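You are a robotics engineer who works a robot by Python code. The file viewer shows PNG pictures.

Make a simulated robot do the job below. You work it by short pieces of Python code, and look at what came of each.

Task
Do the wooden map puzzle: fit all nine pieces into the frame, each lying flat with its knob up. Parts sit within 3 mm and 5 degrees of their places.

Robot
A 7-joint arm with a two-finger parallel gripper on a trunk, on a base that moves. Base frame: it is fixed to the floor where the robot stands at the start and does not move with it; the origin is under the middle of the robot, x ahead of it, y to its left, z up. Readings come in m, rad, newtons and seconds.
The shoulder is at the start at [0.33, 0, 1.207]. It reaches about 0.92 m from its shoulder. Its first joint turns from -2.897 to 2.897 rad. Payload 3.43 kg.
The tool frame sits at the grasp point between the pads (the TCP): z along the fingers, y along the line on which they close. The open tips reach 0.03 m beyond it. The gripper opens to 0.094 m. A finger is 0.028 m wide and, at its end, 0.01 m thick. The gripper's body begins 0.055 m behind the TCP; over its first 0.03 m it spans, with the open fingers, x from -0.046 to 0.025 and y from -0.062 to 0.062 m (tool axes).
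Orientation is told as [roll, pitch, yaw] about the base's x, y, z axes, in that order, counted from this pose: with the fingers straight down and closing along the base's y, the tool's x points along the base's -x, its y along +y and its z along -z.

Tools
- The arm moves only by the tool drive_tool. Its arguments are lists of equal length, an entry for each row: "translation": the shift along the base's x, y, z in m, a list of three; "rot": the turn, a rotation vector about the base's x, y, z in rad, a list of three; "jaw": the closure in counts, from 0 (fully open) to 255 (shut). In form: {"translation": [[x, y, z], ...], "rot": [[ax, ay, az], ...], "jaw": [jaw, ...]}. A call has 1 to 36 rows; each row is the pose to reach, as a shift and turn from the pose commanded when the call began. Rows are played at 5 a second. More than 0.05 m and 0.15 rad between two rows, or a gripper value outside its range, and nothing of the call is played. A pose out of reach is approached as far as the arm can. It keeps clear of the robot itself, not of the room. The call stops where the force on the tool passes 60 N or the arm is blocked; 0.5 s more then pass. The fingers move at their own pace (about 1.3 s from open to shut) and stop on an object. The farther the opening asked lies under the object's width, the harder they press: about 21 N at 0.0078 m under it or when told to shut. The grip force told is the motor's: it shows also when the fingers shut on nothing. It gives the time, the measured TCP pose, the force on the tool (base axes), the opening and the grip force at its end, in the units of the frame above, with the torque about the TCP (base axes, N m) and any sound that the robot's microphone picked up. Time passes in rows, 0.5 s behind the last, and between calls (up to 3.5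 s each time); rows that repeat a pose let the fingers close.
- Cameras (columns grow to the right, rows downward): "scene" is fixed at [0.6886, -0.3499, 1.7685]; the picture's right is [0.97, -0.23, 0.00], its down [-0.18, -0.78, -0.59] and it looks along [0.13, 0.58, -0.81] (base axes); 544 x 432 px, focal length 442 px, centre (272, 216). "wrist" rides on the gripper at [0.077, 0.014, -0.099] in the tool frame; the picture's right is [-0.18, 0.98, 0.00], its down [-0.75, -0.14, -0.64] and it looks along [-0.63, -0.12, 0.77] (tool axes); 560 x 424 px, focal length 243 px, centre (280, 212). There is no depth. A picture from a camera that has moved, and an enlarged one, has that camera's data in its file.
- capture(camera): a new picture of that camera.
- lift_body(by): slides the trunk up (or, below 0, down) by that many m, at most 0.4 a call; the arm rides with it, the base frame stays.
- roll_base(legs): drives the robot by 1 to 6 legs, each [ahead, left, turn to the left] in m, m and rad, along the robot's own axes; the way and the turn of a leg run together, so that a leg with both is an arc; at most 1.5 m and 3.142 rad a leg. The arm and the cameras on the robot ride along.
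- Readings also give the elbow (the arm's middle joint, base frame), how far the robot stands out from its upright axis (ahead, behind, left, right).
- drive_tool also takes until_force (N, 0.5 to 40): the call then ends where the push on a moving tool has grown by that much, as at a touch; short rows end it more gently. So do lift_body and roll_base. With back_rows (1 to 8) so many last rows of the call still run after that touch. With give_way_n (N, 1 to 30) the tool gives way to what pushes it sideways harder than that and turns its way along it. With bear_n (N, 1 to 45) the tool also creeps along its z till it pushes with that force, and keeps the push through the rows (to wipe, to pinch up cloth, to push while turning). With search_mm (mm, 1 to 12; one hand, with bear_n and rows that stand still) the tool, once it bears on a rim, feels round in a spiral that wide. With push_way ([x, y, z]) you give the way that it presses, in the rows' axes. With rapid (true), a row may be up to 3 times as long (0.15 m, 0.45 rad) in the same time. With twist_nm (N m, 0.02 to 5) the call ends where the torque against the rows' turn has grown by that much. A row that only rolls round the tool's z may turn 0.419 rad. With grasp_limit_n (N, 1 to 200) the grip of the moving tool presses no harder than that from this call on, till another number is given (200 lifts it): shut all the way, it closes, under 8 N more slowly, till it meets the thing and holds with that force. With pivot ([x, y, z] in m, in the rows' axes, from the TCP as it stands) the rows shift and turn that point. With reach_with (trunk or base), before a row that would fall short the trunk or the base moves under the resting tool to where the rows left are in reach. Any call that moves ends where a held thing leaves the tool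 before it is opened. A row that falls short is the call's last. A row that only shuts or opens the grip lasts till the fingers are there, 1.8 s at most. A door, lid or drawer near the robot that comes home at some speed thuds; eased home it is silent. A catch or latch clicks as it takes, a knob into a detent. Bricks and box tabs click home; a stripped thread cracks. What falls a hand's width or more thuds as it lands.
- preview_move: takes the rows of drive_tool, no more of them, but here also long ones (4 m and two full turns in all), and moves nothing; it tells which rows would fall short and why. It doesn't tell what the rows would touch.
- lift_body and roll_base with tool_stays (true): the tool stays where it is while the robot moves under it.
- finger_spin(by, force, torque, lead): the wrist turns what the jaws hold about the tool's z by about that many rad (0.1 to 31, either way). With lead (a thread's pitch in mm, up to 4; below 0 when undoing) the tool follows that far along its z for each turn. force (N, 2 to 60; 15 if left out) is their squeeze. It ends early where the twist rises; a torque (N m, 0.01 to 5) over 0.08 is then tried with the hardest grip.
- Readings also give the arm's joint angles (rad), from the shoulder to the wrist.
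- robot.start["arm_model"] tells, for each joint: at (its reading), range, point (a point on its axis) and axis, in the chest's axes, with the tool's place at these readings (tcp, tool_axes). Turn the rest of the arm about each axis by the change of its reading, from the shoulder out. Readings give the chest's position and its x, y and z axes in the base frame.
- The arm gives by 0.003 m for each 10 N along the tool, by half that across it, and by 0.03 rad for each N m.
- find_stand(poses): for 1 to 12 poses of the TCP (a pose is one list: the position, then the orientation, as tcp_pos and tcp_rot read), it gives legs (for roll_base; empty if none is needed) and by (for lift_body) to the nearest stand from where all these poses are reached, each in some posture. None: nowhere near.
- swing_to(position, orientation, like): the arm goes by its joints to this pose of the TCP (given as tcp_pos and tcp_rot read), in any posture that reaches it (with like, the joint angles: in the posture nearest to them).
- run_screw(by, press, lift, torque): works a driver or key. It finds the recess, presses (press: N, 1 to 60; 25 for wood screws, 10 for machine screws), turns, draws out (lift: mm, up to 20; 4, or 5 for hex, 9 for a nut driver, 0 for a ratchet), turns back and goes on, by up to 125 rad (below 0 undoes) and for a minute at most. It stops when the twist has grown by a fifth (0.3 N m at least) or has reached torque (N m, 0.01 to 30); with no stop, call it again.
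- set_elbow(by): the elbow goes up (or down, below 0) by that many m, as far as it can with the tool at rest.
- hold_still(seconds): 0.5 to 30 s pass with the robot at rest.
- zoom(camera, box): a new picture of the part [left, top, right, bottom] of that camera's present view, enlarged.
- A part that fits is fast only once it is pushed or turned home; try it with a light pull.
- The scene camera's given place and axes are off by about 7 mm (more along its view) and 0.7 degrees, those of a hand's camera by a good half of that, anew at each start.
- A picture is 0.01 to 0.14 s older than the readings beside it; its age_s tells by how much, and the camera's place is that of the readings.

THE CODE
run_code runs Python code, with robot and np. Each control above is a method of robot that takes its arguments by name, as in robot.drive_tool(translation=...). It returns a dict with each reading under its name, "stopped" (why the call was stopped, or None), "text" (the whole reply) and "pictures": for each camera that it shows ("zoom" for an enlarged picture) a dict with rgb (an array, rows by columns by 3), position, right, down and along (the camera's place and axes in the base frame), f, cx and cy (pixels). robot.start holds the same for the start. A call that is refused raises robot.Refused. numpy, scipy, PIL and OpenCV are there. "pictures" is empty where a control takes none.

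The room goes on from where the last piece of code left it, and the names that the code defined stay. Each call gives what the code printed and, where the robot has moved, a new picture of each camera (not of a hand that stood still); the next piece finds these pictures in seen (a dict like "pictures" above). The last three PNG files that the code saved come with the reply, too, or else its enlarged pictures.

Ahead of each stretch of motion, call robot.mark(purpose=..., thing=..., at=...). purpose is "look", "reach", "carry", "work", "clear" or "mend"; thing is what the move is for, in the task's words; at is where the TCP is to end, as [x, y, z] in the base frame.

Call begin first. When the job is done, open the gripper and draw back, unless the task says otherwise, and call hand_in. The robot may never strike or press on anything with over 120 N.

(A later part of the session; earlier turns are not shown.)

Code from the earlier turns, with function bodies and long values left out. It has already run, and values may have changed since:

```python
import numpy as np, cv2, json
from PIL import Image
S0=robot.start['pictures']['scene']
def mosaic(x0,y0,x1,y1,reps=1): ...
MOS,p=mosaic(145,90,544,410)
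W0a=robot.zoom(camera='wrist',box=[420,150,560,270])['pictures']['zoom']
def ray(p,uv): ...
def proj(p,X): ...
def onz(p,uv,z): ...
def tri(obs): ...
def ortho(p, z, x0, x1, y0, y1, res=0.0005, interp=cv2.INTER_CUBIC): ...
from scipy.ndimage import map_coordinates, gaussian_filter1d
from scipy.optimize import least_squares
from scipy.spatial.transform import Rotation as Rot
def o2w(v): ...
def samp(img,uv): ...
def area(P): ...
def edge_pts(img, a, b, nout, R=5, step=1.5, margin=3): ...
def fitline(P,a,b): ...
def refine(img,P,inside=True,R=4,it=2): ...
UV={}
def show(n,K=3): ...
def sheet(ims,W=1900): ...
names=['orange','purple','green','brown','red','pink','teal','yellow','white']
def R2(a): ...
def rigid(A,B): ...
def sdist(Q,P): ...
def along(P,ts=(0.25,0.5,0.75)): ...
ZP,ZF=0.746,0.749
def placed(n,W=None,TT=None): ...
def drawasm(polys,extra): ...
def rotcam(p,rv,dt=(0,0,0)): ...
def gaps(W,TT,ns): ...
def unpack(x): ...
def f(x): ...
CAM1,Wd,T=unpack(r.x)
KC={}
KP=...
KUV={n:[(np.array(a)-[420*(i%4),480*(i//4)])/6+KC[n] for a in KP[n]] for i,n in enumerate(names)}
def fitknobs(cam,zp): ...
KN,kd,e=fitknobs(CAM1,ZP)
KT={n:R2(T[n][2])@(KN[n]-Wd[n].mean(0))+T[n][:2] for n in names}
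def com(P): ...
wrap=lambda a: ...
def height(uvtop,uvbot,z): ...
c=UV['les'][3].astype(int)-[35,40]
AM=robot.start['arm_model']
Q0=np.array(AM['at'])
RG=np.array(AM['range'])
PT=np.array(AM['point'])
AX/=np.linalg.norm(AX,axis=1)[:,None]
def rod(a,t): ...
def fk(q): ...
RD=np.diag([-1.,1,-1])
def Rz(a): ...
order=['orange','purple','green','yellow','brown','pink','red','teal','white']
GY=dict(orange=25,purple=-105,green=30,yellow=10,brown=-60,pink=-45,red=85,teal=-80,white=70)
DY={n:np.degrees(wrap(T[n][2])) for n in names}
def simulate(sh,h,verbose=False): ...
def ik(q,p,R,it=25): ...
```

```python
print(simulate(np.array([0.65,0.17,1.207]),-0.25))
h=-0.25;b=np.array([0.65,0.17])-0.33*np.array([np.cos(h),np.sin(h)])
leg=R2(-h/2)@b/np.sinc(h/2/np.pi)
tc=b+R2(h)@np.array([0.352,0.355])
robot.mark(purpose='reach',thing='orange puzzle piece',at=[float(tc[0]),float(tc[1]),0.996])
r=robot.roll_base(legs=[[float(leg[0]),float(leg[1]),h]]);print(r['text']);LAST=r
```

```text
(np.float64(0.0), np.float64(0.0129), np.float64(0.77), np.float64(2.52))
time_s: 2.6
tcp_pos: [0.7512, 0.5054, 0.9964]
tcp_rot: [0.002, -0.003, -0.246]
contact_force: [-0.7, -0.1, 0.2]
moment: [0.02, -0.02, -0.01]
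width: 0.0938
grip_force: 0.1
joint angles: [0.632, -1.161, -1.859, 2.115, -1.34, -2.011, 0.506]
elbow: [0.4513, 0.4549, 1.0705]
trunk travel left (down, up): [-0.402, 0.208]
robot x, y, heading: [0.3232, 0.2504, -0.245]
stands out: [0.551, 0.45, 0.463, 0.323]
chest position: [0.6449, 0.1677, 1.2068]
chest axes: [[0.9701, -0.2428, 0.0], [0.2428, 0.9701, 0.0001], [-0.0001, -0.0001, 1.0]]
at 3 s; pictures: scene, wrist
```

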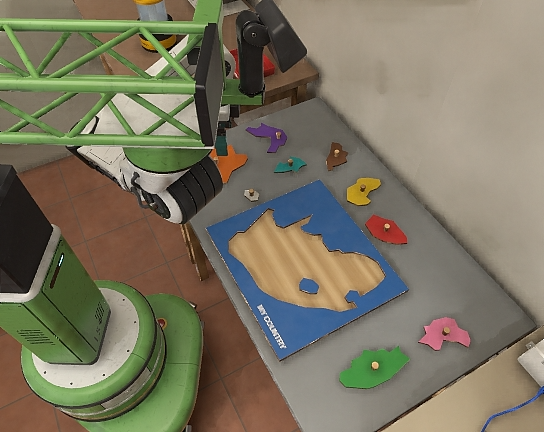

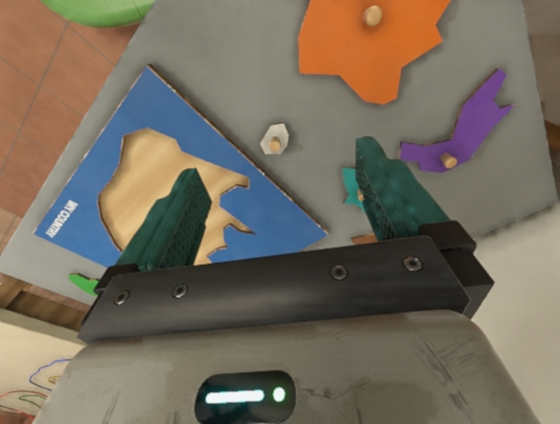

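```python
def mosaic2(camera,box,K):
    w,h=(560,424) if camera=='wrist' else (544,432)
    tw,th=int(w//K),int(h//K);x0,y0,x1,y1=[int(v) for v in box]
    x1=max(x1,x0+tw);y1=max(y1,y0+th)
    W=(x1-x0)*K;H=(y1-y0)*K;acc=np.zeros((H,W,3),np.float32);wt=np.zeros((H,W),np.float32)
    F=(243.14 if camera=='wrist' else 442.13)*K;CX=(w/2-x0)*K;CY=(h/2-y0)*K
    nx=int(np.ceil((x1-x0-tw)/(tw*.9)))+1;ny=int(np.ceil((y1-y0-th)/(th*.9)))+1
    for bx in np.linspace(x0,x1-tw,nx):
        for by in np.linspace(y0,y1-th,ny):
            bx=int(round(bx));by=int(round(by))
            p=robot.zoom(camera=camera,box=[bx,by,bx+tw,by+th])['pictures']['zoom'];s=F/p['f']
            M=np.array([[s,0,CX-s*p['cx']+0.5*(s-1)],[0,s,CY-s*p['cy']+0.5*(s-1)]])
            m=np.minimum(np.minimum(np.arange(h)+1,h-np.arange(h))[:,None],np.minimum(np.arange(w)+1,w-np.arange(w))[None,:]).astype(np.float32)
            m=cv2.warpAffine(np.clip(m-2,0,30)+1e-4,M,(W,H))
            acc+=cv2.warpAffine(p['rgb'].astype(np.float32),M,(W,H),borderMode=cv2.BORDER_REPLICATE)*m[...,None];wt+=m
    out=dict(p);out.update(rgb=np.clip(acc/np.maximum(wt,1e-9)[...,None],0,255).astype(np.uint8),f=F,cx=CX,cy=CY);return out
def wshot(K=3): return mosaic2('wrist',[0,0,560,330],K)
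W1=wshot()
def toolR(r): return Rot.from_euler('xyz',r['tcp_rot']).as_matrix()@RD
def camR(p): return np.c_[p['right'],p['down'],p['along']]
for rr,p in ((robot.start,W0a),(LAST,W1)):
    print(toolR(rr).T@(p['position']-rr['tcp_pos']),Rot.from_matrix(toolR(rr).T@camR(p)).as_rotvec(),p['position'])
def overlay(p,polys,col=(0,255,255),im=None):
    im=p['rgb'].copy() if im is None else im
    for P in polys:
        if ((P-p['position'])@p['along']).min()<0.02: continue
        cv2.polylines(im,[np.round((proj(p,P)-.5)*16).astype(np.int32)],True,col,1,cv2.LINE_AA,4)
    return im
def P3(P,z): return np.c_[P,np.full(len(P),z)]
Image.fromarray(overlay(W1,[P3(Wd[n],ZP if n in names else ZF) for n in Wd])).save('a.png')
```

```text
[ 0.0793  0.0139 -0.1   ] [-0.5062 -0.6074  1.6765] [0.272  0.3683 1.0955]
[ 0.0775  0.015  -0.099 ] [-0.5059 -0.6101  1.6755] [0.6794 0.5387 1.0952]
at 3 s; pictures: a.png
```

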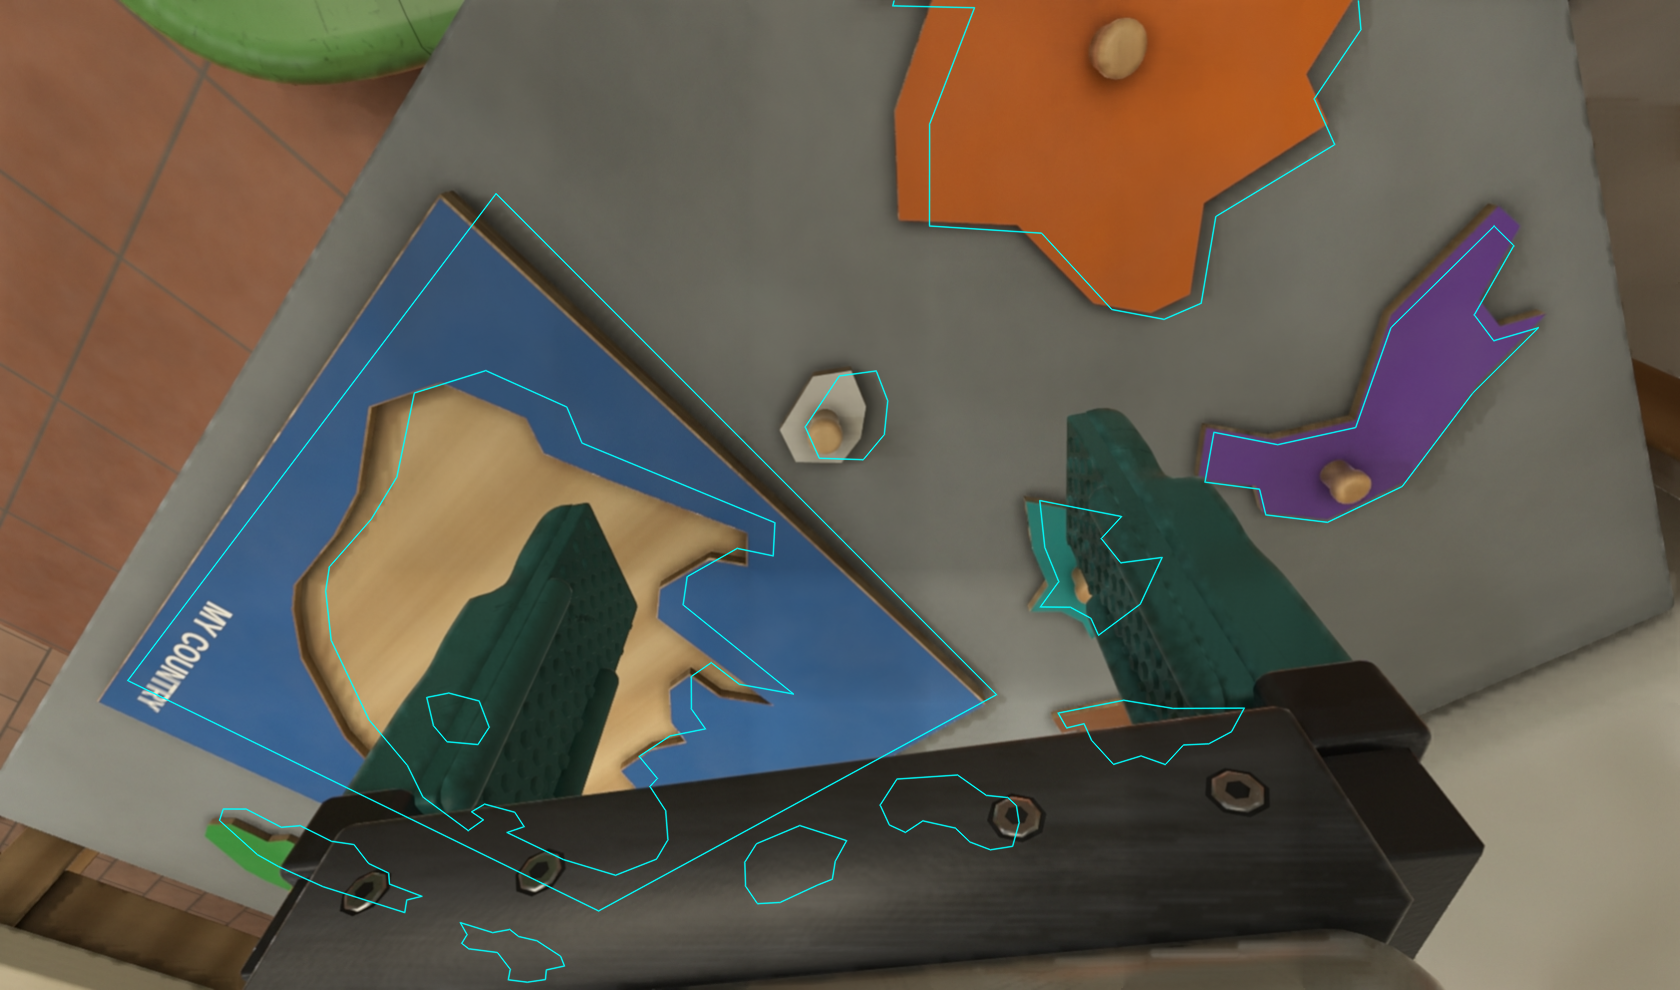

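```python
MR=Rot.from_rotvec([-0.506,-0.6088,1.676]).as_matrix();MT=np.array([0.0772,0.0142,-0.0992])
def tool_from_cam(p):
    Rc=Rot.from_matrix(camR(p)).as_matrix();Rt=Rc@MR.T;return p['position']-Rt@MT,Rt
def wcam(p,m,own=np.zeros(6)):
    t,Rt=tool_from_cam(p)
    return rotcam(rotcam(p,Rt@m[:3],Rt@m[3:]),own[:3],own[3:])
PTS=[(W1,[('orange',5,895,110),('orange',4,898,220),('orange',3,1017,226),('orange',2,1093,302),('orange',1,1150,313),('orange',0,1190,294),('orange',22,1204,203),('orange',21,1328,126),('orange',20,1306,75),
('purple',7,1204,431),('purple',11,1497,211),('purple',12,1519,229),('purple',0,1546,316),('frame',3,441,197),('frame',0,984,700),('frame',2,99,701),
('hole',34,371,406),('hole',35,446,383),('hole',36,527,418),('hole',37,545,453),('hole',38,748,533),('hole',0,747,566),('hole',4,774,706),('white',3,813,378),('white',4,851,373),('white',2,780,430),('white',1,794,461)]),
(W0a,[('orange',13,357,246),('orange',17,310,331)])]
def f(x):
    cam=rotcam(MOS,x[:3],x[3:6]);out=[]
    for p,L in PTS:
        w=wcam(p,x[6:12])
        for n,i,u,v in L: out+=list((proj(w,onz(cam,UV[n][i],x[12]+(0 if n in names else x[13])))-[u,v])/1.5)
    return np.r_[out,x[:3]/.008,x[3:6]/.006,x[6:9]/.005,x[9:12]/.003,(x[13]-.004)/.001]
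r=least_squares(f,np.r_[np.zeros(12),.746,.004],x_scale=.001);print(r.x,np.round(r.fun,1));print(np.sqrt(np.diag(np.linalg.inv(r.jac.T@r.jac))))
G=r.x.copy()
def setG(G_):
    global G,CAM,ZP,ZF,Wd
    G=G_.copy();CAM=rotcam(MOS,G[:3],G[3:6]);ZP=G[12];ZF=G[12]+G[13]
    Wd={n:onz(CAM,UV[n],ZP if n in names else ZF)[:,:2] for n in UV}
setG(G)
Image.fromarray(overlay(wcam(W1,G[6:12]),[P3(Wd[n],ZP if n in names else ZF) for n in Wd])).save('a.png')
```

```text
[ 0.006   0.0024  0.0055  0.0007 -0.0064  0.0054  0.0008 -0.0083  0.0115  0.0015 -0.0005  0.0013  0.7627  0.0047] [ 1.4  1.3  1.7 -0.3  1.1 -0.7  1.   1.1 -0.2 -0.  -1.   1.  -1.3  0.5 -0.6 -0.8 -0.9  0.9  0.3 -0.9  0.7 -1.9  0.1 -0.4 -0.2 -0.8  0.9  0.1 -0.5  2.1  0.
 -0.6 -0.5 -0.4 -2.4 -1.2  0.6 -0.5  0.3  0.6  0.2 -0.5  0.6 -0.   0.6 -0.6 -0.7 -0.1 -0.5 -0.7 -0.9  0.7  0.3  1.4 -0.3  0.5  0.   0.3  0.8  0.3  0.7  0.1
 -1.1  0.9  0.2 -1.7  2.3  0.5 -0.2  0.4  0.7]
[0.0022 0.0021 0.0023 0.0033 0.0034 0.004  0.0015 0.0027 0.0021 0.0028 0.0029 0.0028 0.0033 0.0004]
at 3 s; pictures: a.png
```

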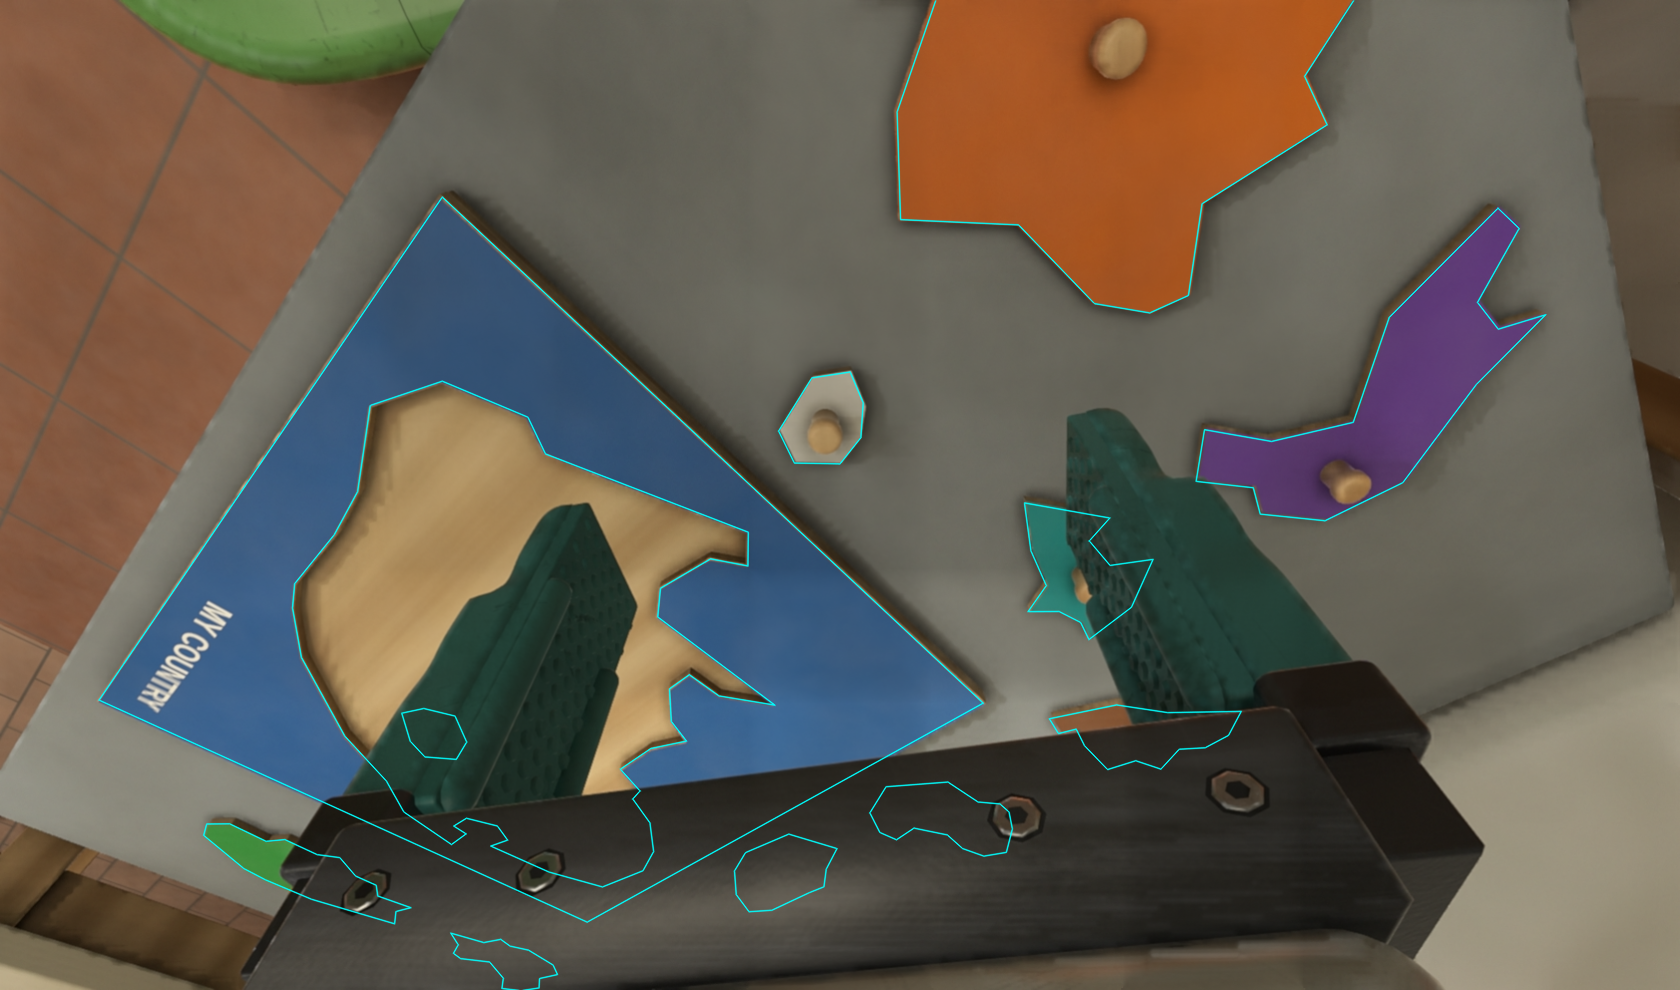

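```python
def boxpts(x,y,z): return np.array([[a,b,c] for a in x for b in y for c in z])
def hullmask(m,p,X,dil):
    if ((X-p['position'])@p['along']).min()<0.005: return
    h=cv2.convexHull(np.clip(proj(p,X),-1e5,1e5).astype(np.int32));cv2.fillConvexPoly(m,h,1);cv2.polylines(m,[h],True,1,dil*2)
def occl(p,tool,width,knobs,wrist=True):
    m=np.zeros(p['rgb'].shape[:2],np.uint8);t,Rt=tool
    for s in(-1,1):
        X=np.r_[boxpts([-.016,.016],[s*(width/2-.002),s*(width/2+.012)],[0.032,0.0]),boxpts([-.016,.016],[s*(width/2-.002),s*(width/2+.021)],[0.005,-0.06])]
        hullmask(m,p,X@Rt.T+t,7)
    if wrist:
        K=p['f']/243.14
        cv2.fillPoly(m,[(np.array([[70,335],[92,262],[415,212],[465,215],[505,280],[490,335]])*K).astype(np.int32)],1)
    else:
        hullmask(m,p,boxpts([-.05,.03],[-.065,.065],[-.05,-.2])@Rt.T+t,7);hullmask(m,p,boxpts([.03,.11],[-.03,.05],[-.08,-.16])@Rt.T+t,7)
    a=np.linspace(0,6.28,12)
    for c in knobs: hullmask(m,p,np.r_[c+np.c_[.0085*np.cos(a),.0085*np.sin(a),0*a],c+np.c_[.0085*np.cos(a),.0085*np.sin(a),0*a+.02]],7)
    return m
chrom=lambda c:c/(c.sum(-1,keepdims=True)+1e-6)
def measure(p,X,inside,mask,ref,R=5,step=0.0015,tol=0.07):
    """edge points of 3D polygon X in picture p: edge index, t, uv"""
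    img=p.get('flt')
    if img is None: img=p['rgb'].astype(np.float32)
    H,W=img.shape[:2];s=np.arange(-R-3,R+.01,.25);I=[];TT=[];U=[]
    sg=np.sign(area(X[:,:2]))*(1 if inside else -1)
    for i in range(len(X)):
        a,b=X[i],X[(i+1)%len(X)];L=np.linalg.norm(b-a);t=np.linspace(.002/L,1-.002/L,max(2,int((L-.004)/step)))
        Q=a+(b-a)*t[:,None];ok=(Q-p['position'])@p['along']>0.03;Q=Q[ok];t=t[ok]
        if not len(t): continue
        d=(b-a)/L;uv=proj(p,Q);tg=proj(p,Q+d*1e-4)-uv;tg/=np.linalg.norm(tg,axis=1)[:,None]
        nn=np.c_[tg[:,1],-tg[:,0]];o=proj(p,Q+sg*np.array([d[1],-d[0],0])*1e-4)-uv;nn*=np.sign((nn*o).sum(1))[:,None]
        ok=(uv[:,0]>R+4)&(uv[:,0]<W-R-4)&(uv[:,1]>R+4)&(uv[:,1]<H-R-4);uv,nn,t=uv[ok],nn[ok],t[ok]
        if not len(t): continue
        ok=mask[uv[:,1].astype(int),uv[:,0].astype(int)]==0;uv,nn,t=uv[ok],nn[ok],t[ok]
        if not len(t): continue
        g_=(uv[:,None]+s[None,:,None]*nn[:,None]-.5).astype(np.float32)
        c=cv2.remap(img,g_[...,0],g_[...,1],cv2.INTER_CUBIC)
        ci=c[:,:8].mean(1,keepdims=True);u=ci/np.linalg.norm(ci,axis=-1,keepdims=True)
        dd=c-ci;par=(dd*u).sum(-1);per=np.linalg.norm(dd-par[...,None]*u,axis=-1);D=np.sqrt(per**2+(0.35*par)**2)
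        g=gaussian_filter1d(D,2.5,order=1,axis=1)
        for k in range(len(t)):
            if np.linalg.norm(chrom(ci[k,0])-ref)>tol or D[k].max()<7: continue
            gk=g[k];j=np.where((gk[1:-1]>=gk[:-2])&(gk[1:-1]>gk[2:])&(gk[1:-1]>0.5*gk[8:].max()))[0]+1;j=j[j>=8]
            if not len(j): continue
            j=j[0];off=0.5*(gk[j-1]-gk[j+1])/(gk[j-1]-2*gk[j]+gk[j+1])
            I.append(i);TT.append(t[k]);U.append(uv[k]+(s[j]+off*.25)*nn[k])
    return np.array(I,int),np.array(TT),np.array(U).reshape(-1,2)
def eres(p,X,ob):
    I,t,U=ob
    if not len(I): return np.zeros(0)
    a=X[I];b=X[(I+1)%len(X)];Q=a+(b-a)*t[:,None];uv=proj(p,Q);tg=proj(p,Q+(b-a)*1e-3)-uv;tg/=np.linalg.norm(tg,axis=1)[:,None]
    return ((U-uv)[:,0]*tg[:,1]-(U-uv)[:,1]*tg[:,0])*-np.sign(area(X[:,:2]))   # + = seen outside the polygon
REF={}
for n in names:
    m=np.zeros(MOS['rgb'].shape[:2],np.uint8);cv2.fillPoly(m,[UV[n].astype(np.int32)],1);REF[n]=chrom(np.median(MOS['rgb'][m>0],0))
REF['hole']=REF['les']=REF['frame']=chrom(MOS['rgb'][650:750,880:980].reshape(-1,3).mean(0))
KN,kd,e=fitknobs(CAM,ZP);print(kd,e)
VIEWS=[]
def addview(p,width,ns,own=None,knobs=None,extra=None,Rs=(12,5)):
    own=np.zeros(6) if own is None else own;p=dict(p);p['flt']=p['rgb'].astype(np.float32)
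    X={n:P3(Wd[n],ZP if n in names else ZF) for n in ns}
    for R in Rs:
        w=wcam(p,G[6:12],own);mask=occl(wcam(p,G[6:12]),tool_from_cam(p),width,[])|occl(w,tool_from_cam(p),width,knobs if knobs is not None else [np.r_[KN[n],ZP] for n in names])
        if extra is not None: mask|=extra
        obs={n:measure(w,X[n],n!='hole',mask,REF[n],R=R,step=0.004 if n=='frame' else 0.002) for n in ns}
        r=least_squares(lambda o:np.r_[np.concatenate([eres(wcam(p,G[6:12],o),X[n],obs[n]) for n in ns]),o/0.01],own,loss='cauchy',f_scale=R/6,x_scale=.001);own=r.x
    del p['flt']
    print('view own',own*1000,'n',len(r.fun),'mad',np.median(np.abs(r.fun)).round(2))
    return dict(p=p,obs={n:o for n,o in obs.items() if len(o[0])>3},own=own)
v=addview(W1,0.094,['orange','purple','white','green','hole','frame']);VIEWS.append(v)
for n,o in v['obs'].items():
    e=eres(wcam(W1,G[6:12],v['own']),P3(Wd[n],ZP if n in names else ZF),o);print(n,{int(i):round(float(np.median(e[o[0]==i])),1) for i in np.unique(o[0])})
def yawof(Rt): M=Rt@RD.T;return np.arctan2(M[1,0],M[0,0])
def JAW(w): return int(round(255*(1-w/0.094)))
def path(way,turn,tilt=np.zeros(3),vmax=0.042,wmax=0.135,rwin=(0,1),minrows=2,rad=0.03):
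    """way: shifts from here; corners rounded; turn about z spread over the part rwin of the way"""
    Wp=np.r_[np.zeros((1,3)),np.array(way,float)];pts=[Wp[0]]
    for i in range(1,len(Wp)-1):
        a,b=Wp[i-1]-Wp[i],Wp[i+1]-Wp[i];la,lb=np.linalg.norm(a),np.linalg.norm(b)
        A=Wp[i]+a/la*min(rad,la*.5);B=Wp[i]+b/lb*min(rad,lb*.5)
        pts+=[(1-s)**2*A+2*s*(1-s)*Wp[i]+s*s*B for s in np.linspace(0,1,15)]
    pts=np.array(pts+[Wp[-1]]);L=np.r_[0,np.cumsum(np.linalg.norm(np.diff(pts,axis=0),axis=1)+1e-9)]
    u=np.linspace(0,1,800);P=np.stack([np.interp(u*L[-1],L,pts[:,k]) for k in range(3)],1)
    a=np.clip((u-rwin[0])/(rwin[1]-rwin[0]),0,1)
    if rwin!=(0,1): a=gaussian_filter1d(a,10,mode='nearest');a=(a-a[0])/(a[-1]-a[0])
    cost=np.r_[0,np.cumsum(((np.linalg.norm(np.diff(P,axis=0),axis=1)/vmax)**4+(np.diff(a)*abs(turn)/wmax)**4)**.25)]
    C=cost[-1];N=max(minrows,int(np.ceil(C+min(2.5,C))));ta=min(N-C,N/2)/N
    tt=np.linspace(0,1,400);v=np.clip(np.minimum(tt,1-tt)/ta,0,1);S=np.cumsum(v);S/=S[-1]
    sk=np.interp(np.arange(1,N+1)/N,tt,S)*C;uk=np.interp(sk,cost,u)
    tr=np.stack([np.interp(uk,u,P[:,k]) for k in range(3)],1);ak=np.interp(uk,u,a)
    ro=[]
    for x in ak:
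        rv=(Rot.from_rotvec([0,0,turn*x])*Rot.from_rotvec(np.array(tilt)*x)).as_rotvec()
        if abs(turn*x)>3 and rv[2]*turn<0: rv=rv*(1-2*np.pi/np.linalg.norm(rv))
        ro.append(rv)
    return tr,np.array(ro)
def tiltfix(Rt): return Rot.from_matrix(Rz(yawof(Rt))@RD@Rt.T).as_rotvec()
LOG=[]
def drive(tr,ro,jaw,**kw):
    global LAST
    jaw=[int(jaw)]*len(tr) if np.isscalar(jaw) else [int(j) for j in jaw]
    r=robot.drive_tool(translation=np.asarray(tr).tolist(),rot=np.asarray(ro).tolist(),jaw=jaw,**kw);LAST=r
    t,Rt=here();LOG.append((np.array(tr[-1]),np.array(ro[-1]),t,Rt,{k:v for k,v in r.items() if k!='pictures'}))
    print('t',r['time_s'],'stop',r['stopped'],'tcp',np.array(r['tcp_pos']),np.array(r['tcp_rot']),'| cam',t,Rot.from_matrix(Rt@RD.T).as_euler('xyz'),'\n  F',np.array(r['contact_force']),'M',np.array(r['moment']),'w',r['width'],'grip',r['grip_force'],'q',np.round(r['joint angles'],2),[l for l in r['text'].split('\n') if 'sound' in l or 'heard' in l])
    return r
def here(): return tool_from_cam(robot.capture(camera='wrist')['pictures']['wrist'])
t,Rt=here();goal=np.r_[KN['orange'],ZP+0.075]
tr,ro=path([(goal-t)*[1,1,0.7],goal-t],np.radians(GY['orange'])-yawof(Rt),tiltfix(Rt),rad=0.06)
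print(tr,ro);print(robot.preview_move(translation=tr.tolist(),rot=ro.tolist(),jaw=[157]*len(tr))['text'])
```

```text
[0.0065 0.0081 0.0197] 0.12715961380135907
view own [-0.0783 -0.3999 -2.1027  0.285   0.5646 -1.0678] n 914 mad 0.4
orange {0: 1.0, 1: 0.7, 2: 1.0, 3: 1.0, 4: 1.1, 5: 0.7, 19: -0.2, 20: 0.2, 21: 1.2, 22: 1.9}
purple {0: -0.3, 1: 0.3, 2: -0.4, 7: 1.7, 8: 1.2, 9: -0.4, 10: 0.9, 11: 0.2, 12: -0.7, 13: 1.2, 14: 1.1}
white {0: -1.7, 1: -2.6, 2: -0.7, 3: 1.7, 4: 2.4, 5: 2.4, 6: 0.8}
green {2: -0.7, 3: -1.0, 4: -0.6, 5: 0.6, 6: 1.8}
hole {0: 0.3, 1: 0.3, 3: 0.1, 4: 0.6, 5: 0.3, 6: 0.7, 7: 0.6, 8: 0.2, 28: 0.5, 29: 0.4, 30: 0.4, 31: 0.5, 32: 0.4, 33: 0.2, 34: 0.7, 35: 0.4, 36: 0.1, 37: 0.4, 38: 0.5}
frame {1: 0.2, 2: -0.1, 3: -0.0}
[[-0.0008  0.0041 -0.004 ]
 [-0.0032  0.0162 -0.0156]
 [-0.0072  0.0363 -0.035 ]
 [-0.0121  0.0609 -0.0589]
 [-0.017   0.0853 -0.0831]
 [-0.0212  0.1064 -0.1102]
 [-0.0229  0.1149 -0.1363]
 [-0.0229  0.1149 -0.1531]
 [-0.0229  0.1149 -0.1585]] [[-0.      0.0001  0.0191]
 [-0.      0.0004  0.0756]
 [-0.0001  0.0009  0.1694]
 [-0.0003  0.0016  0.2847]
 [-0.0005  0.0022  0.4002]
 [-0.0008  0.0028  0.5154]
 [-0.0011  0.0033  0.6084]
 [-0.0013  0.0036  0.664 ]
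 [-0.0014  0.0037  0.6823]]
every row is in reach
at 3 s; pictures: scene, wrist
```

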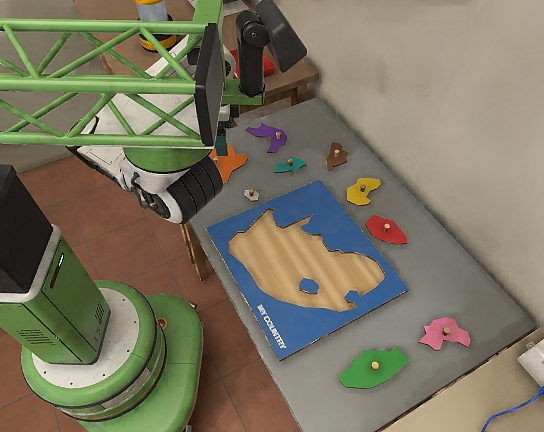

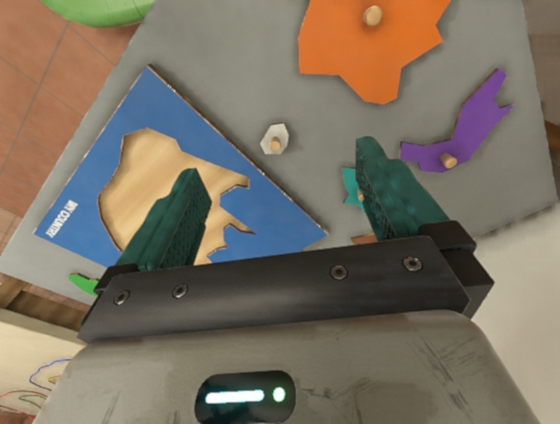

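```python
robot.mark(purpose='reach',thing='orange puzzle piece',at=[*map(float,KN['orange']),float(ZP+0.034)])
r=drive(tr,ro,np.linspace(0,157,len(tr)+1)[1:]);print(goal)
W2=wshot()
Image.fromarray(overlay(wcam(W2,G[6:12]),[P3(Wd[n],ZP if n in names else ZF) for n in Wd])).save('a.png')
```

```text
t 4.8 stop None tcp [0.7276 0.621  0.8407] [-0.003  0.001  0.436] | cam [0.7263 0.6218 0.8411] [-0.003   0.002   0.4331] 
  F [-0.1  0.2 -0.6] M [0.01 0.01 0.01] w 0.0359 grip 0.0 q [ 0.6  -0.97 -1.74  1.66 -0.98 -1.77  0.32] []
[0.7283 0.621  0.8377]
at 5 s; pictures: scene, wrist, a.png
```

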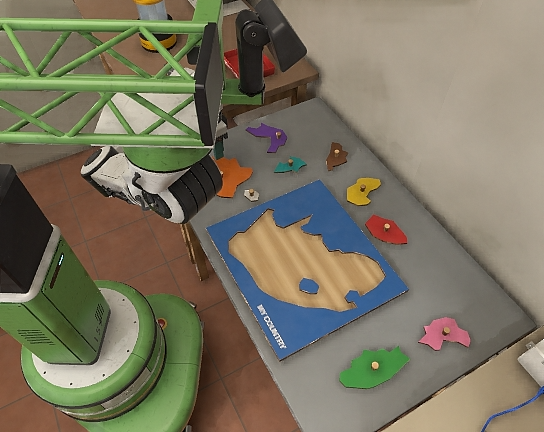

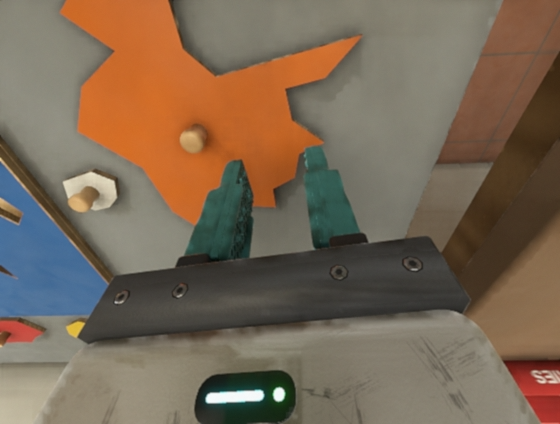

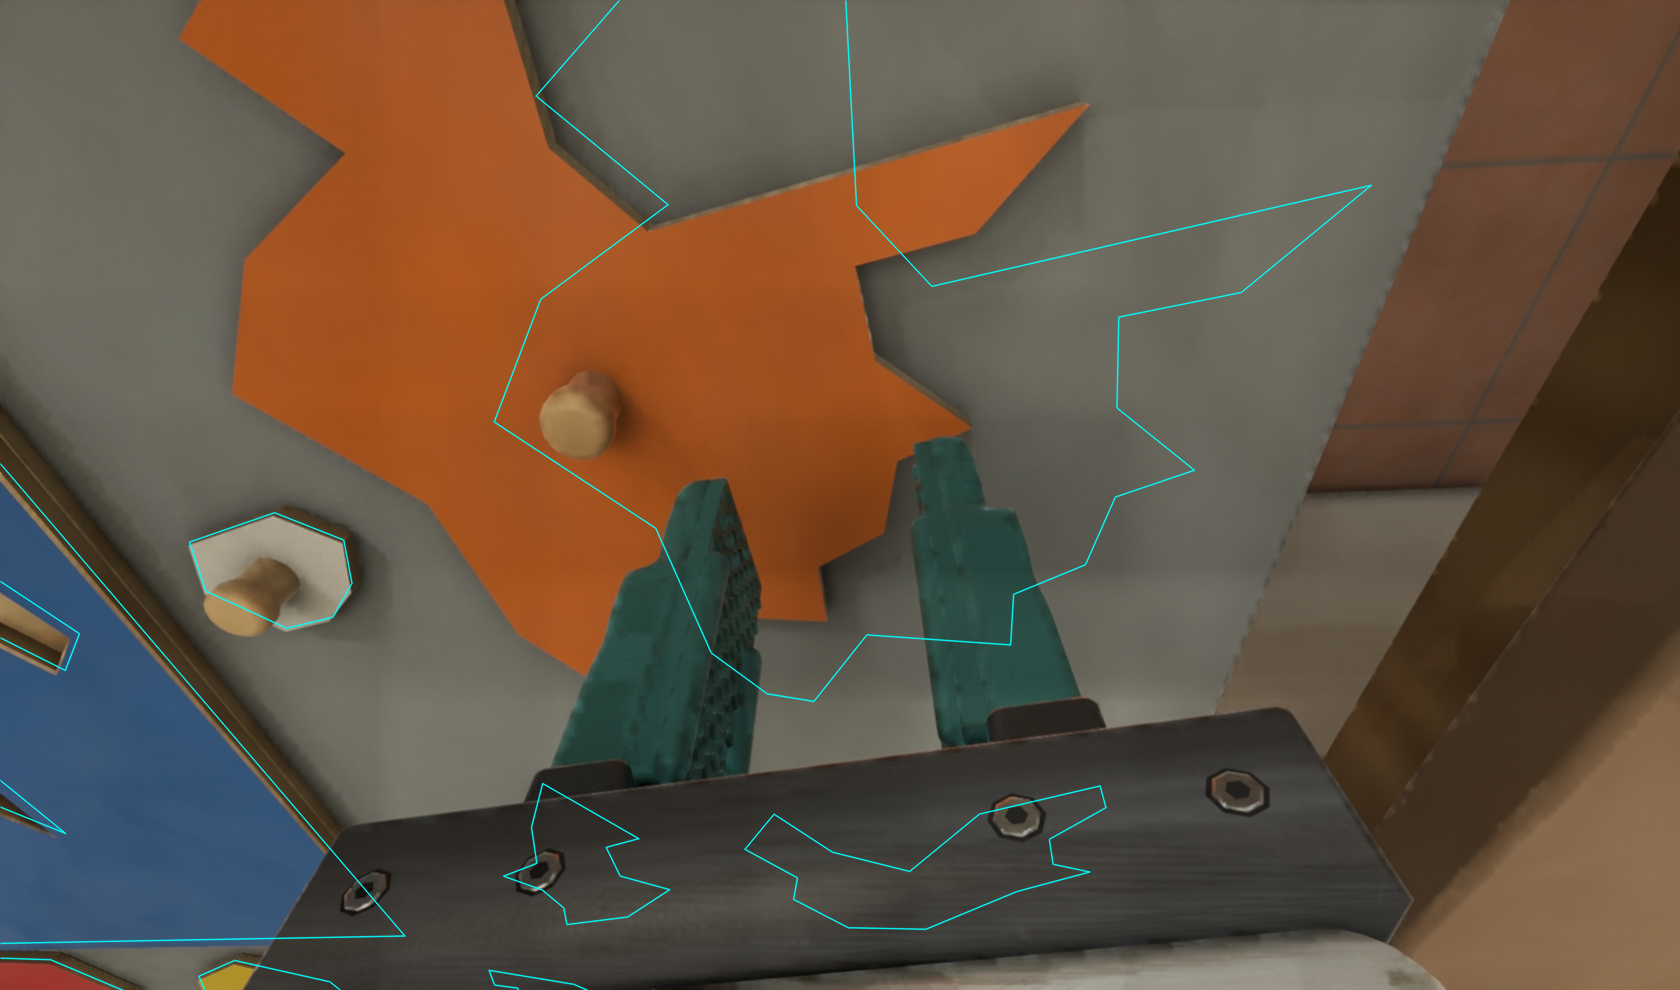

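```python
def body(n,pose,W=None,zp=None):
    """piece n at pose [knob x, y, top z, turn, tilt x, tilt y]"""
    W=Wd if W is None else W
    L=W[n]-W[n].mean(0)-KOFF[n]
    R=Rot.from_rotvec([pose[4],pose[5],0]).as_matrix()@Rz(pose[3])
    return P3(L,0)@R.T+pose[:3]
KOFF={n:KN[n]-Wd[n].mean(0) for n in names}
POSE={n:np.r_[KN[n],ZP,0,0,0] for n in names}
def fitpiece(w,n,pose,mask,free=(0,1,3),Rs=(14,5,4),prior=None,quiet=False):
    w=dict(w);w['flt']=w['rgb'].astype(np.float32);pose=pose.copy();free=list(free);p0=pose.copy()
    sig=np.array([.02,.02,.01,.2,.05,.05]) if prior is None else np.array(prior)
    for R in Rs:
        ob=measure(w,body(n,pose),True,mask,REF[n],R=R)
        def f(x):
            q=pose.copy();q[free]=x[:-1];return np.r_[eres(w,body(n,q),ob)-x[-1],(q-p0)/sig,x[-1]*5]
        r=least_squares(f,np.r_[pose[free],0],loss='cauchy',f_scale=R/6,x_scale=np.r_[np.array([.001,.001,.001,.01,.01,.01])[free],1]);pose[free]=r.x[:-1]
    if not quiet: print(n,pose,'n',len(ob[0]),'edges',len(np.unique(ob[0])),'mad',np.median(np.abs(r.fun)).round(2),'bias',r.x[-1].round(2))
    return pose,ob
w=wcam(W2,G[6:12])
L=[(7,179,39),(6,345,153),(5,245,260),(4,232,393),(3,427,504),(11,549,148),(12,648,231),(13,1089,104),(14,975,234),(15,855,265),(16,874,360),(17,973,429),(21,827,621)]
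A=Wd['orange'][[l[0] for l in L]]-KN['orange'];B=onz(w,np.array([l[1:] for l in L]),ZP)[:,:2]
th,t_=rigid(A,B);print(th,t_,np.abs(A@R2(th).T+t_-B).max())
POSE['orange']=np.r_[t_,ZP,th,0,0]
mask=occl(w,tool_from_cam(W2),0.036,[POSE[n][:3] for n in names])
po,ob_o=fitpiece(w,'orange',POSE['orange'],mask,free=(0,1,2,3,4,5))
pw,ob_w=fitpiece(w,'white',POSE['white'],mask);print(POSE['white'])
def sshot(box=(180,115,480,395)): return mosaic2('scene',box,6)
S2=sshot();sc=rotcam(S2,G[:3],G[3:6]);ms=occl(sc,tool_from_cam(W2),0.036,[POSE[n][:3] for n in names],wrist=False)
for n in names:
    q,o=fitpiece(sc,n,POSE[n],ms,Rs=(8,4));print('    d',(q-POSE[n])*1000)
    if n=='orange': ob_os=o
Image.fromarray(overlay(sc,[body(n,POSE[n]) for n in names]+[P3(Wd[n],ZF) for n in('hole','les','frame')])).save('a.png')
```

```text
0.02625697680297369 [0.7332 0.559 ] 0.001564435885707094
orange [0.7328 0.5591 0.7637 0.0262 0.0051 0.0044] n 311 edges 19 mad 0.2 bias 2.47
white [0.8119 0.4681 0.7627 0.0036 0.     0.    ] n 57 edges 6 mad 0.1 bias 0.55
[0.8104 0.4688 0.7627 0.     0.     0.    ]
orange [0.7329 0.5594 0.7627 0.0249 0.     0.    ] n 180 edges 11 mad 0.11 bias -0.05
    d [-0.3569  0.4111  0.     -1.3843  0.      0.    ]
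purple [ 0.9439  0.6873  0.7627 -0.0004  0.      0.    ] n 272 edges 15 mad 0.08 bias -0.01
    d [ 0.0654  0.0241  0.     -0.3825  0.      0.    ]
green [ 0.9824 -0.0915  0.7627  0.      0.      0.    ] n 238 edges 16 mad 0.2 bias 0.06
    d [-0.0193 -0.0108  0.      0.0096  0.      0.    ]
brown [ 1.1032  0.5672  0.7627 -0.      0.      0.    ] n 182 edges 13 mad 0.16 bias -0.08
    d [ 0.0618  0.1253  0.     -0.0477  0.      0.    ]
red [1.1496 0.2614 0.7627 0.0003 0.     0.    ] n 183 edges 10 mad 0.16 bias 0.05
    d [0.0525 0.0037 0.     0.2503 0.     0.    ]
pink [ 1.1749 -0.0513  0.7627  0.0004  0.      0.    ] n 185 edges 16 mad 0.09 bias -0.03
    d [0.0153 0.0229 0.     0.3801 0.     0.    ]
teal [0.9516 0.559  0.7627 0.     0.     0.    ] n 144 edges 12 mad 0.11 bias 0.03
    d [0.0715 0.0453 0.     0.0484 0.     0.    ]
yellow [1.135  0.4123 0.7627 0.0001 0.     0.    ] n 191 edges 14 mad 0.08 bias 0.03
    d [0.0518 0.0342 0.     0.1179 0.     0.    ]
white [0.8105 0.4688 0.7627 0.0002 0.     0.    ] n 59 edges 6 mad 0.05 bias 0.01
    d [0.0593 0.0192 0.     0.2467 0.     0.    ]
at 5 s; pictures: a.png
```

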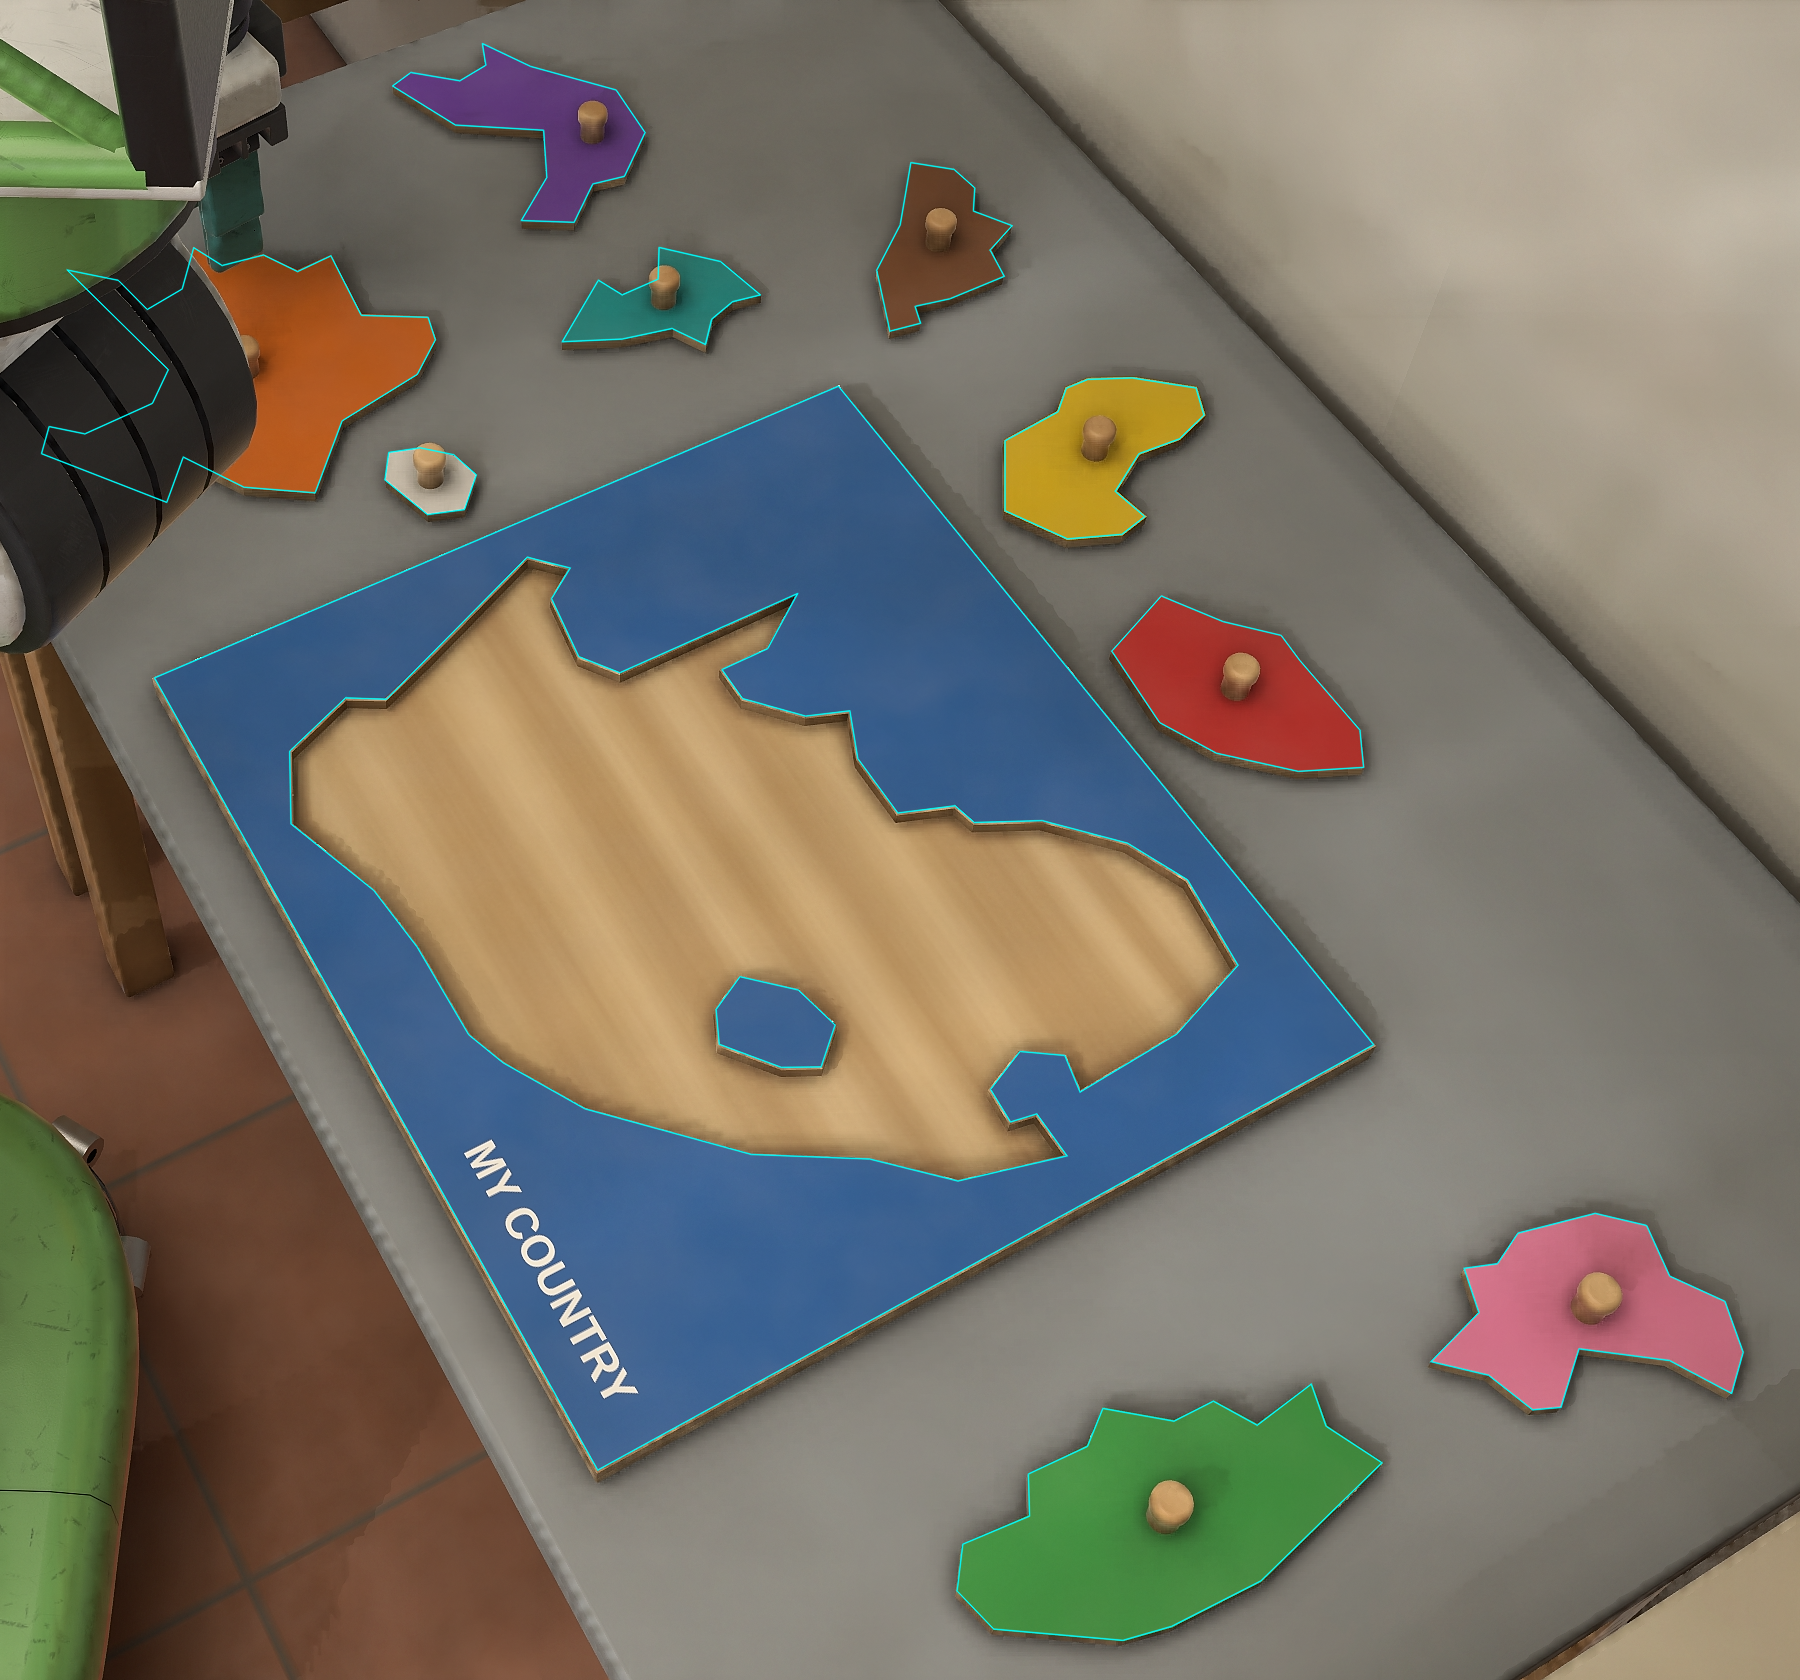

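```python
def profile(p,X,i,inside=True):
    a,b=X[i],X[(i+1)%len(X)];t=np.linspace(.2,.8,60);Q=a+(b-a)*t[:,None];d=(b-a)/np.linalg.norm(b-a);sg=np.sign(area(X[:,:2]))*(1 if inside else -1)
    uv=proj(p,Q);tg=proj(p,Q+d*1e-4)-uv;tg/=np.linalg.norm(tg,axis=1)[:,None];nn=np.c_[tg[:,1],-tg[:,0]];o=proj(p,Q+sg*np.array([d[1],-d[0],0])*1e-3)-uv;sc_=(nn*o).sum(1);nn*=np.sign(sc_)[:,None]
    s=np.arange(-5,8.1,1);c=samp(p['rgb'].astype(np.float32),uv[:,None]+s[None,:,None]*nn[:,None]).mean(0)
    print('edge',i,'px/mm',abs(sc_).mean().round(2));print(np.round(c.T).astype(int))
print(np.arange(-5,9))
for i in (4,21,22): profile(CAM,P3(Wd['orange'],ZP),i)
for i in (2,): profile(CAM,P3(Wd['pink'],ZP),13)
print('wrist')
for i in (4,5,12): profile(w,body('orange',po),i)
z=robot.zoom(camera='wrist',box=[0,160,93,230])['pictures']['zoom'];z2=robot.zoom(camera='wrist',box=[280,20,373,90])['pictures']['zoom'];z3=robot.zoom(camera='wrist',box=[50,150,143,220])['pictures']['zoom']
Image.fromarray(sheet([z['rgb'],z2['rgb'],z3['rgb']])).save('a.png')
```

```text
[-5 -4 -3 -2 -1  0  1  2  3  4  5  6  7  8]
edge 4 px/mm 1.52
[[206 206 206 205 204 201 161 110 102  98  96  95  92  86]
 [102 102 102 102 102 109  94  70  76  76  74  73  71  69]
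 [ 32  33  32  32  34  48  46  36  49  50  48  48  48  50]]
edge 21 px/mm 1.81
[[212 211 211 211 210 207 167  95  83  85  89  93  97 100]
 [107 107 106 107 107 114 102  64  73  80  84  89  92  96]
 [ 38  38  38  38  40  55  61  43  63  72  76  80  84  87]]
edge 22 px/mm 1.36
[[211 211 211 211 207 191 148 122 116 116 118 121 122 124]
 [107 106 106 106 108 113 104 105 110 112 114 116 118 120]
 [ 38  38  38  38  44  63  75  90 100 102 104 106 108 110]]
edge 13 px/mm 2.2
[[194 194 194 193 189 136  96  93  93  94  95  96  98  99]
 [104 105 105 106 116  91  77  86  88  89  90  92  94  95]
 [121 121 121 122 127  94  73  78  80  81  82  83  84  86]]
wrist
edge 4 px/mm 5.04
[[164 164 164 164 164 164 161 152 134 112  98  94  93  94]
 [ 83  83  83  83  83  83  84  86  88  87  88  90  91  91]
 [ 31  31  31  31  31  33  38  49  61  70  77  80  81  82]]
edge 5 px/mm 6.4
[[162 162 162 162 162 161 158 148 127 102  87  83  82  83]
 [ 82  82  82  82  82  82  82  83  80  76  75  77  79  80]
 [ 31  31  31  31  31  33  37  46  54  60  65  68  70  71]]
edge 12 px/mm 5.68
[[171 171 171 171 171 170 167 160 147 134 125 119 109  95]
 [ 89  89  89  89  89  89  90  95 100 102 104 103  96  86]
 [ 38  38  38  38  38  39  44  54  66  74  78  80  77  71]]
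at 5 s; pictures: a.png
```

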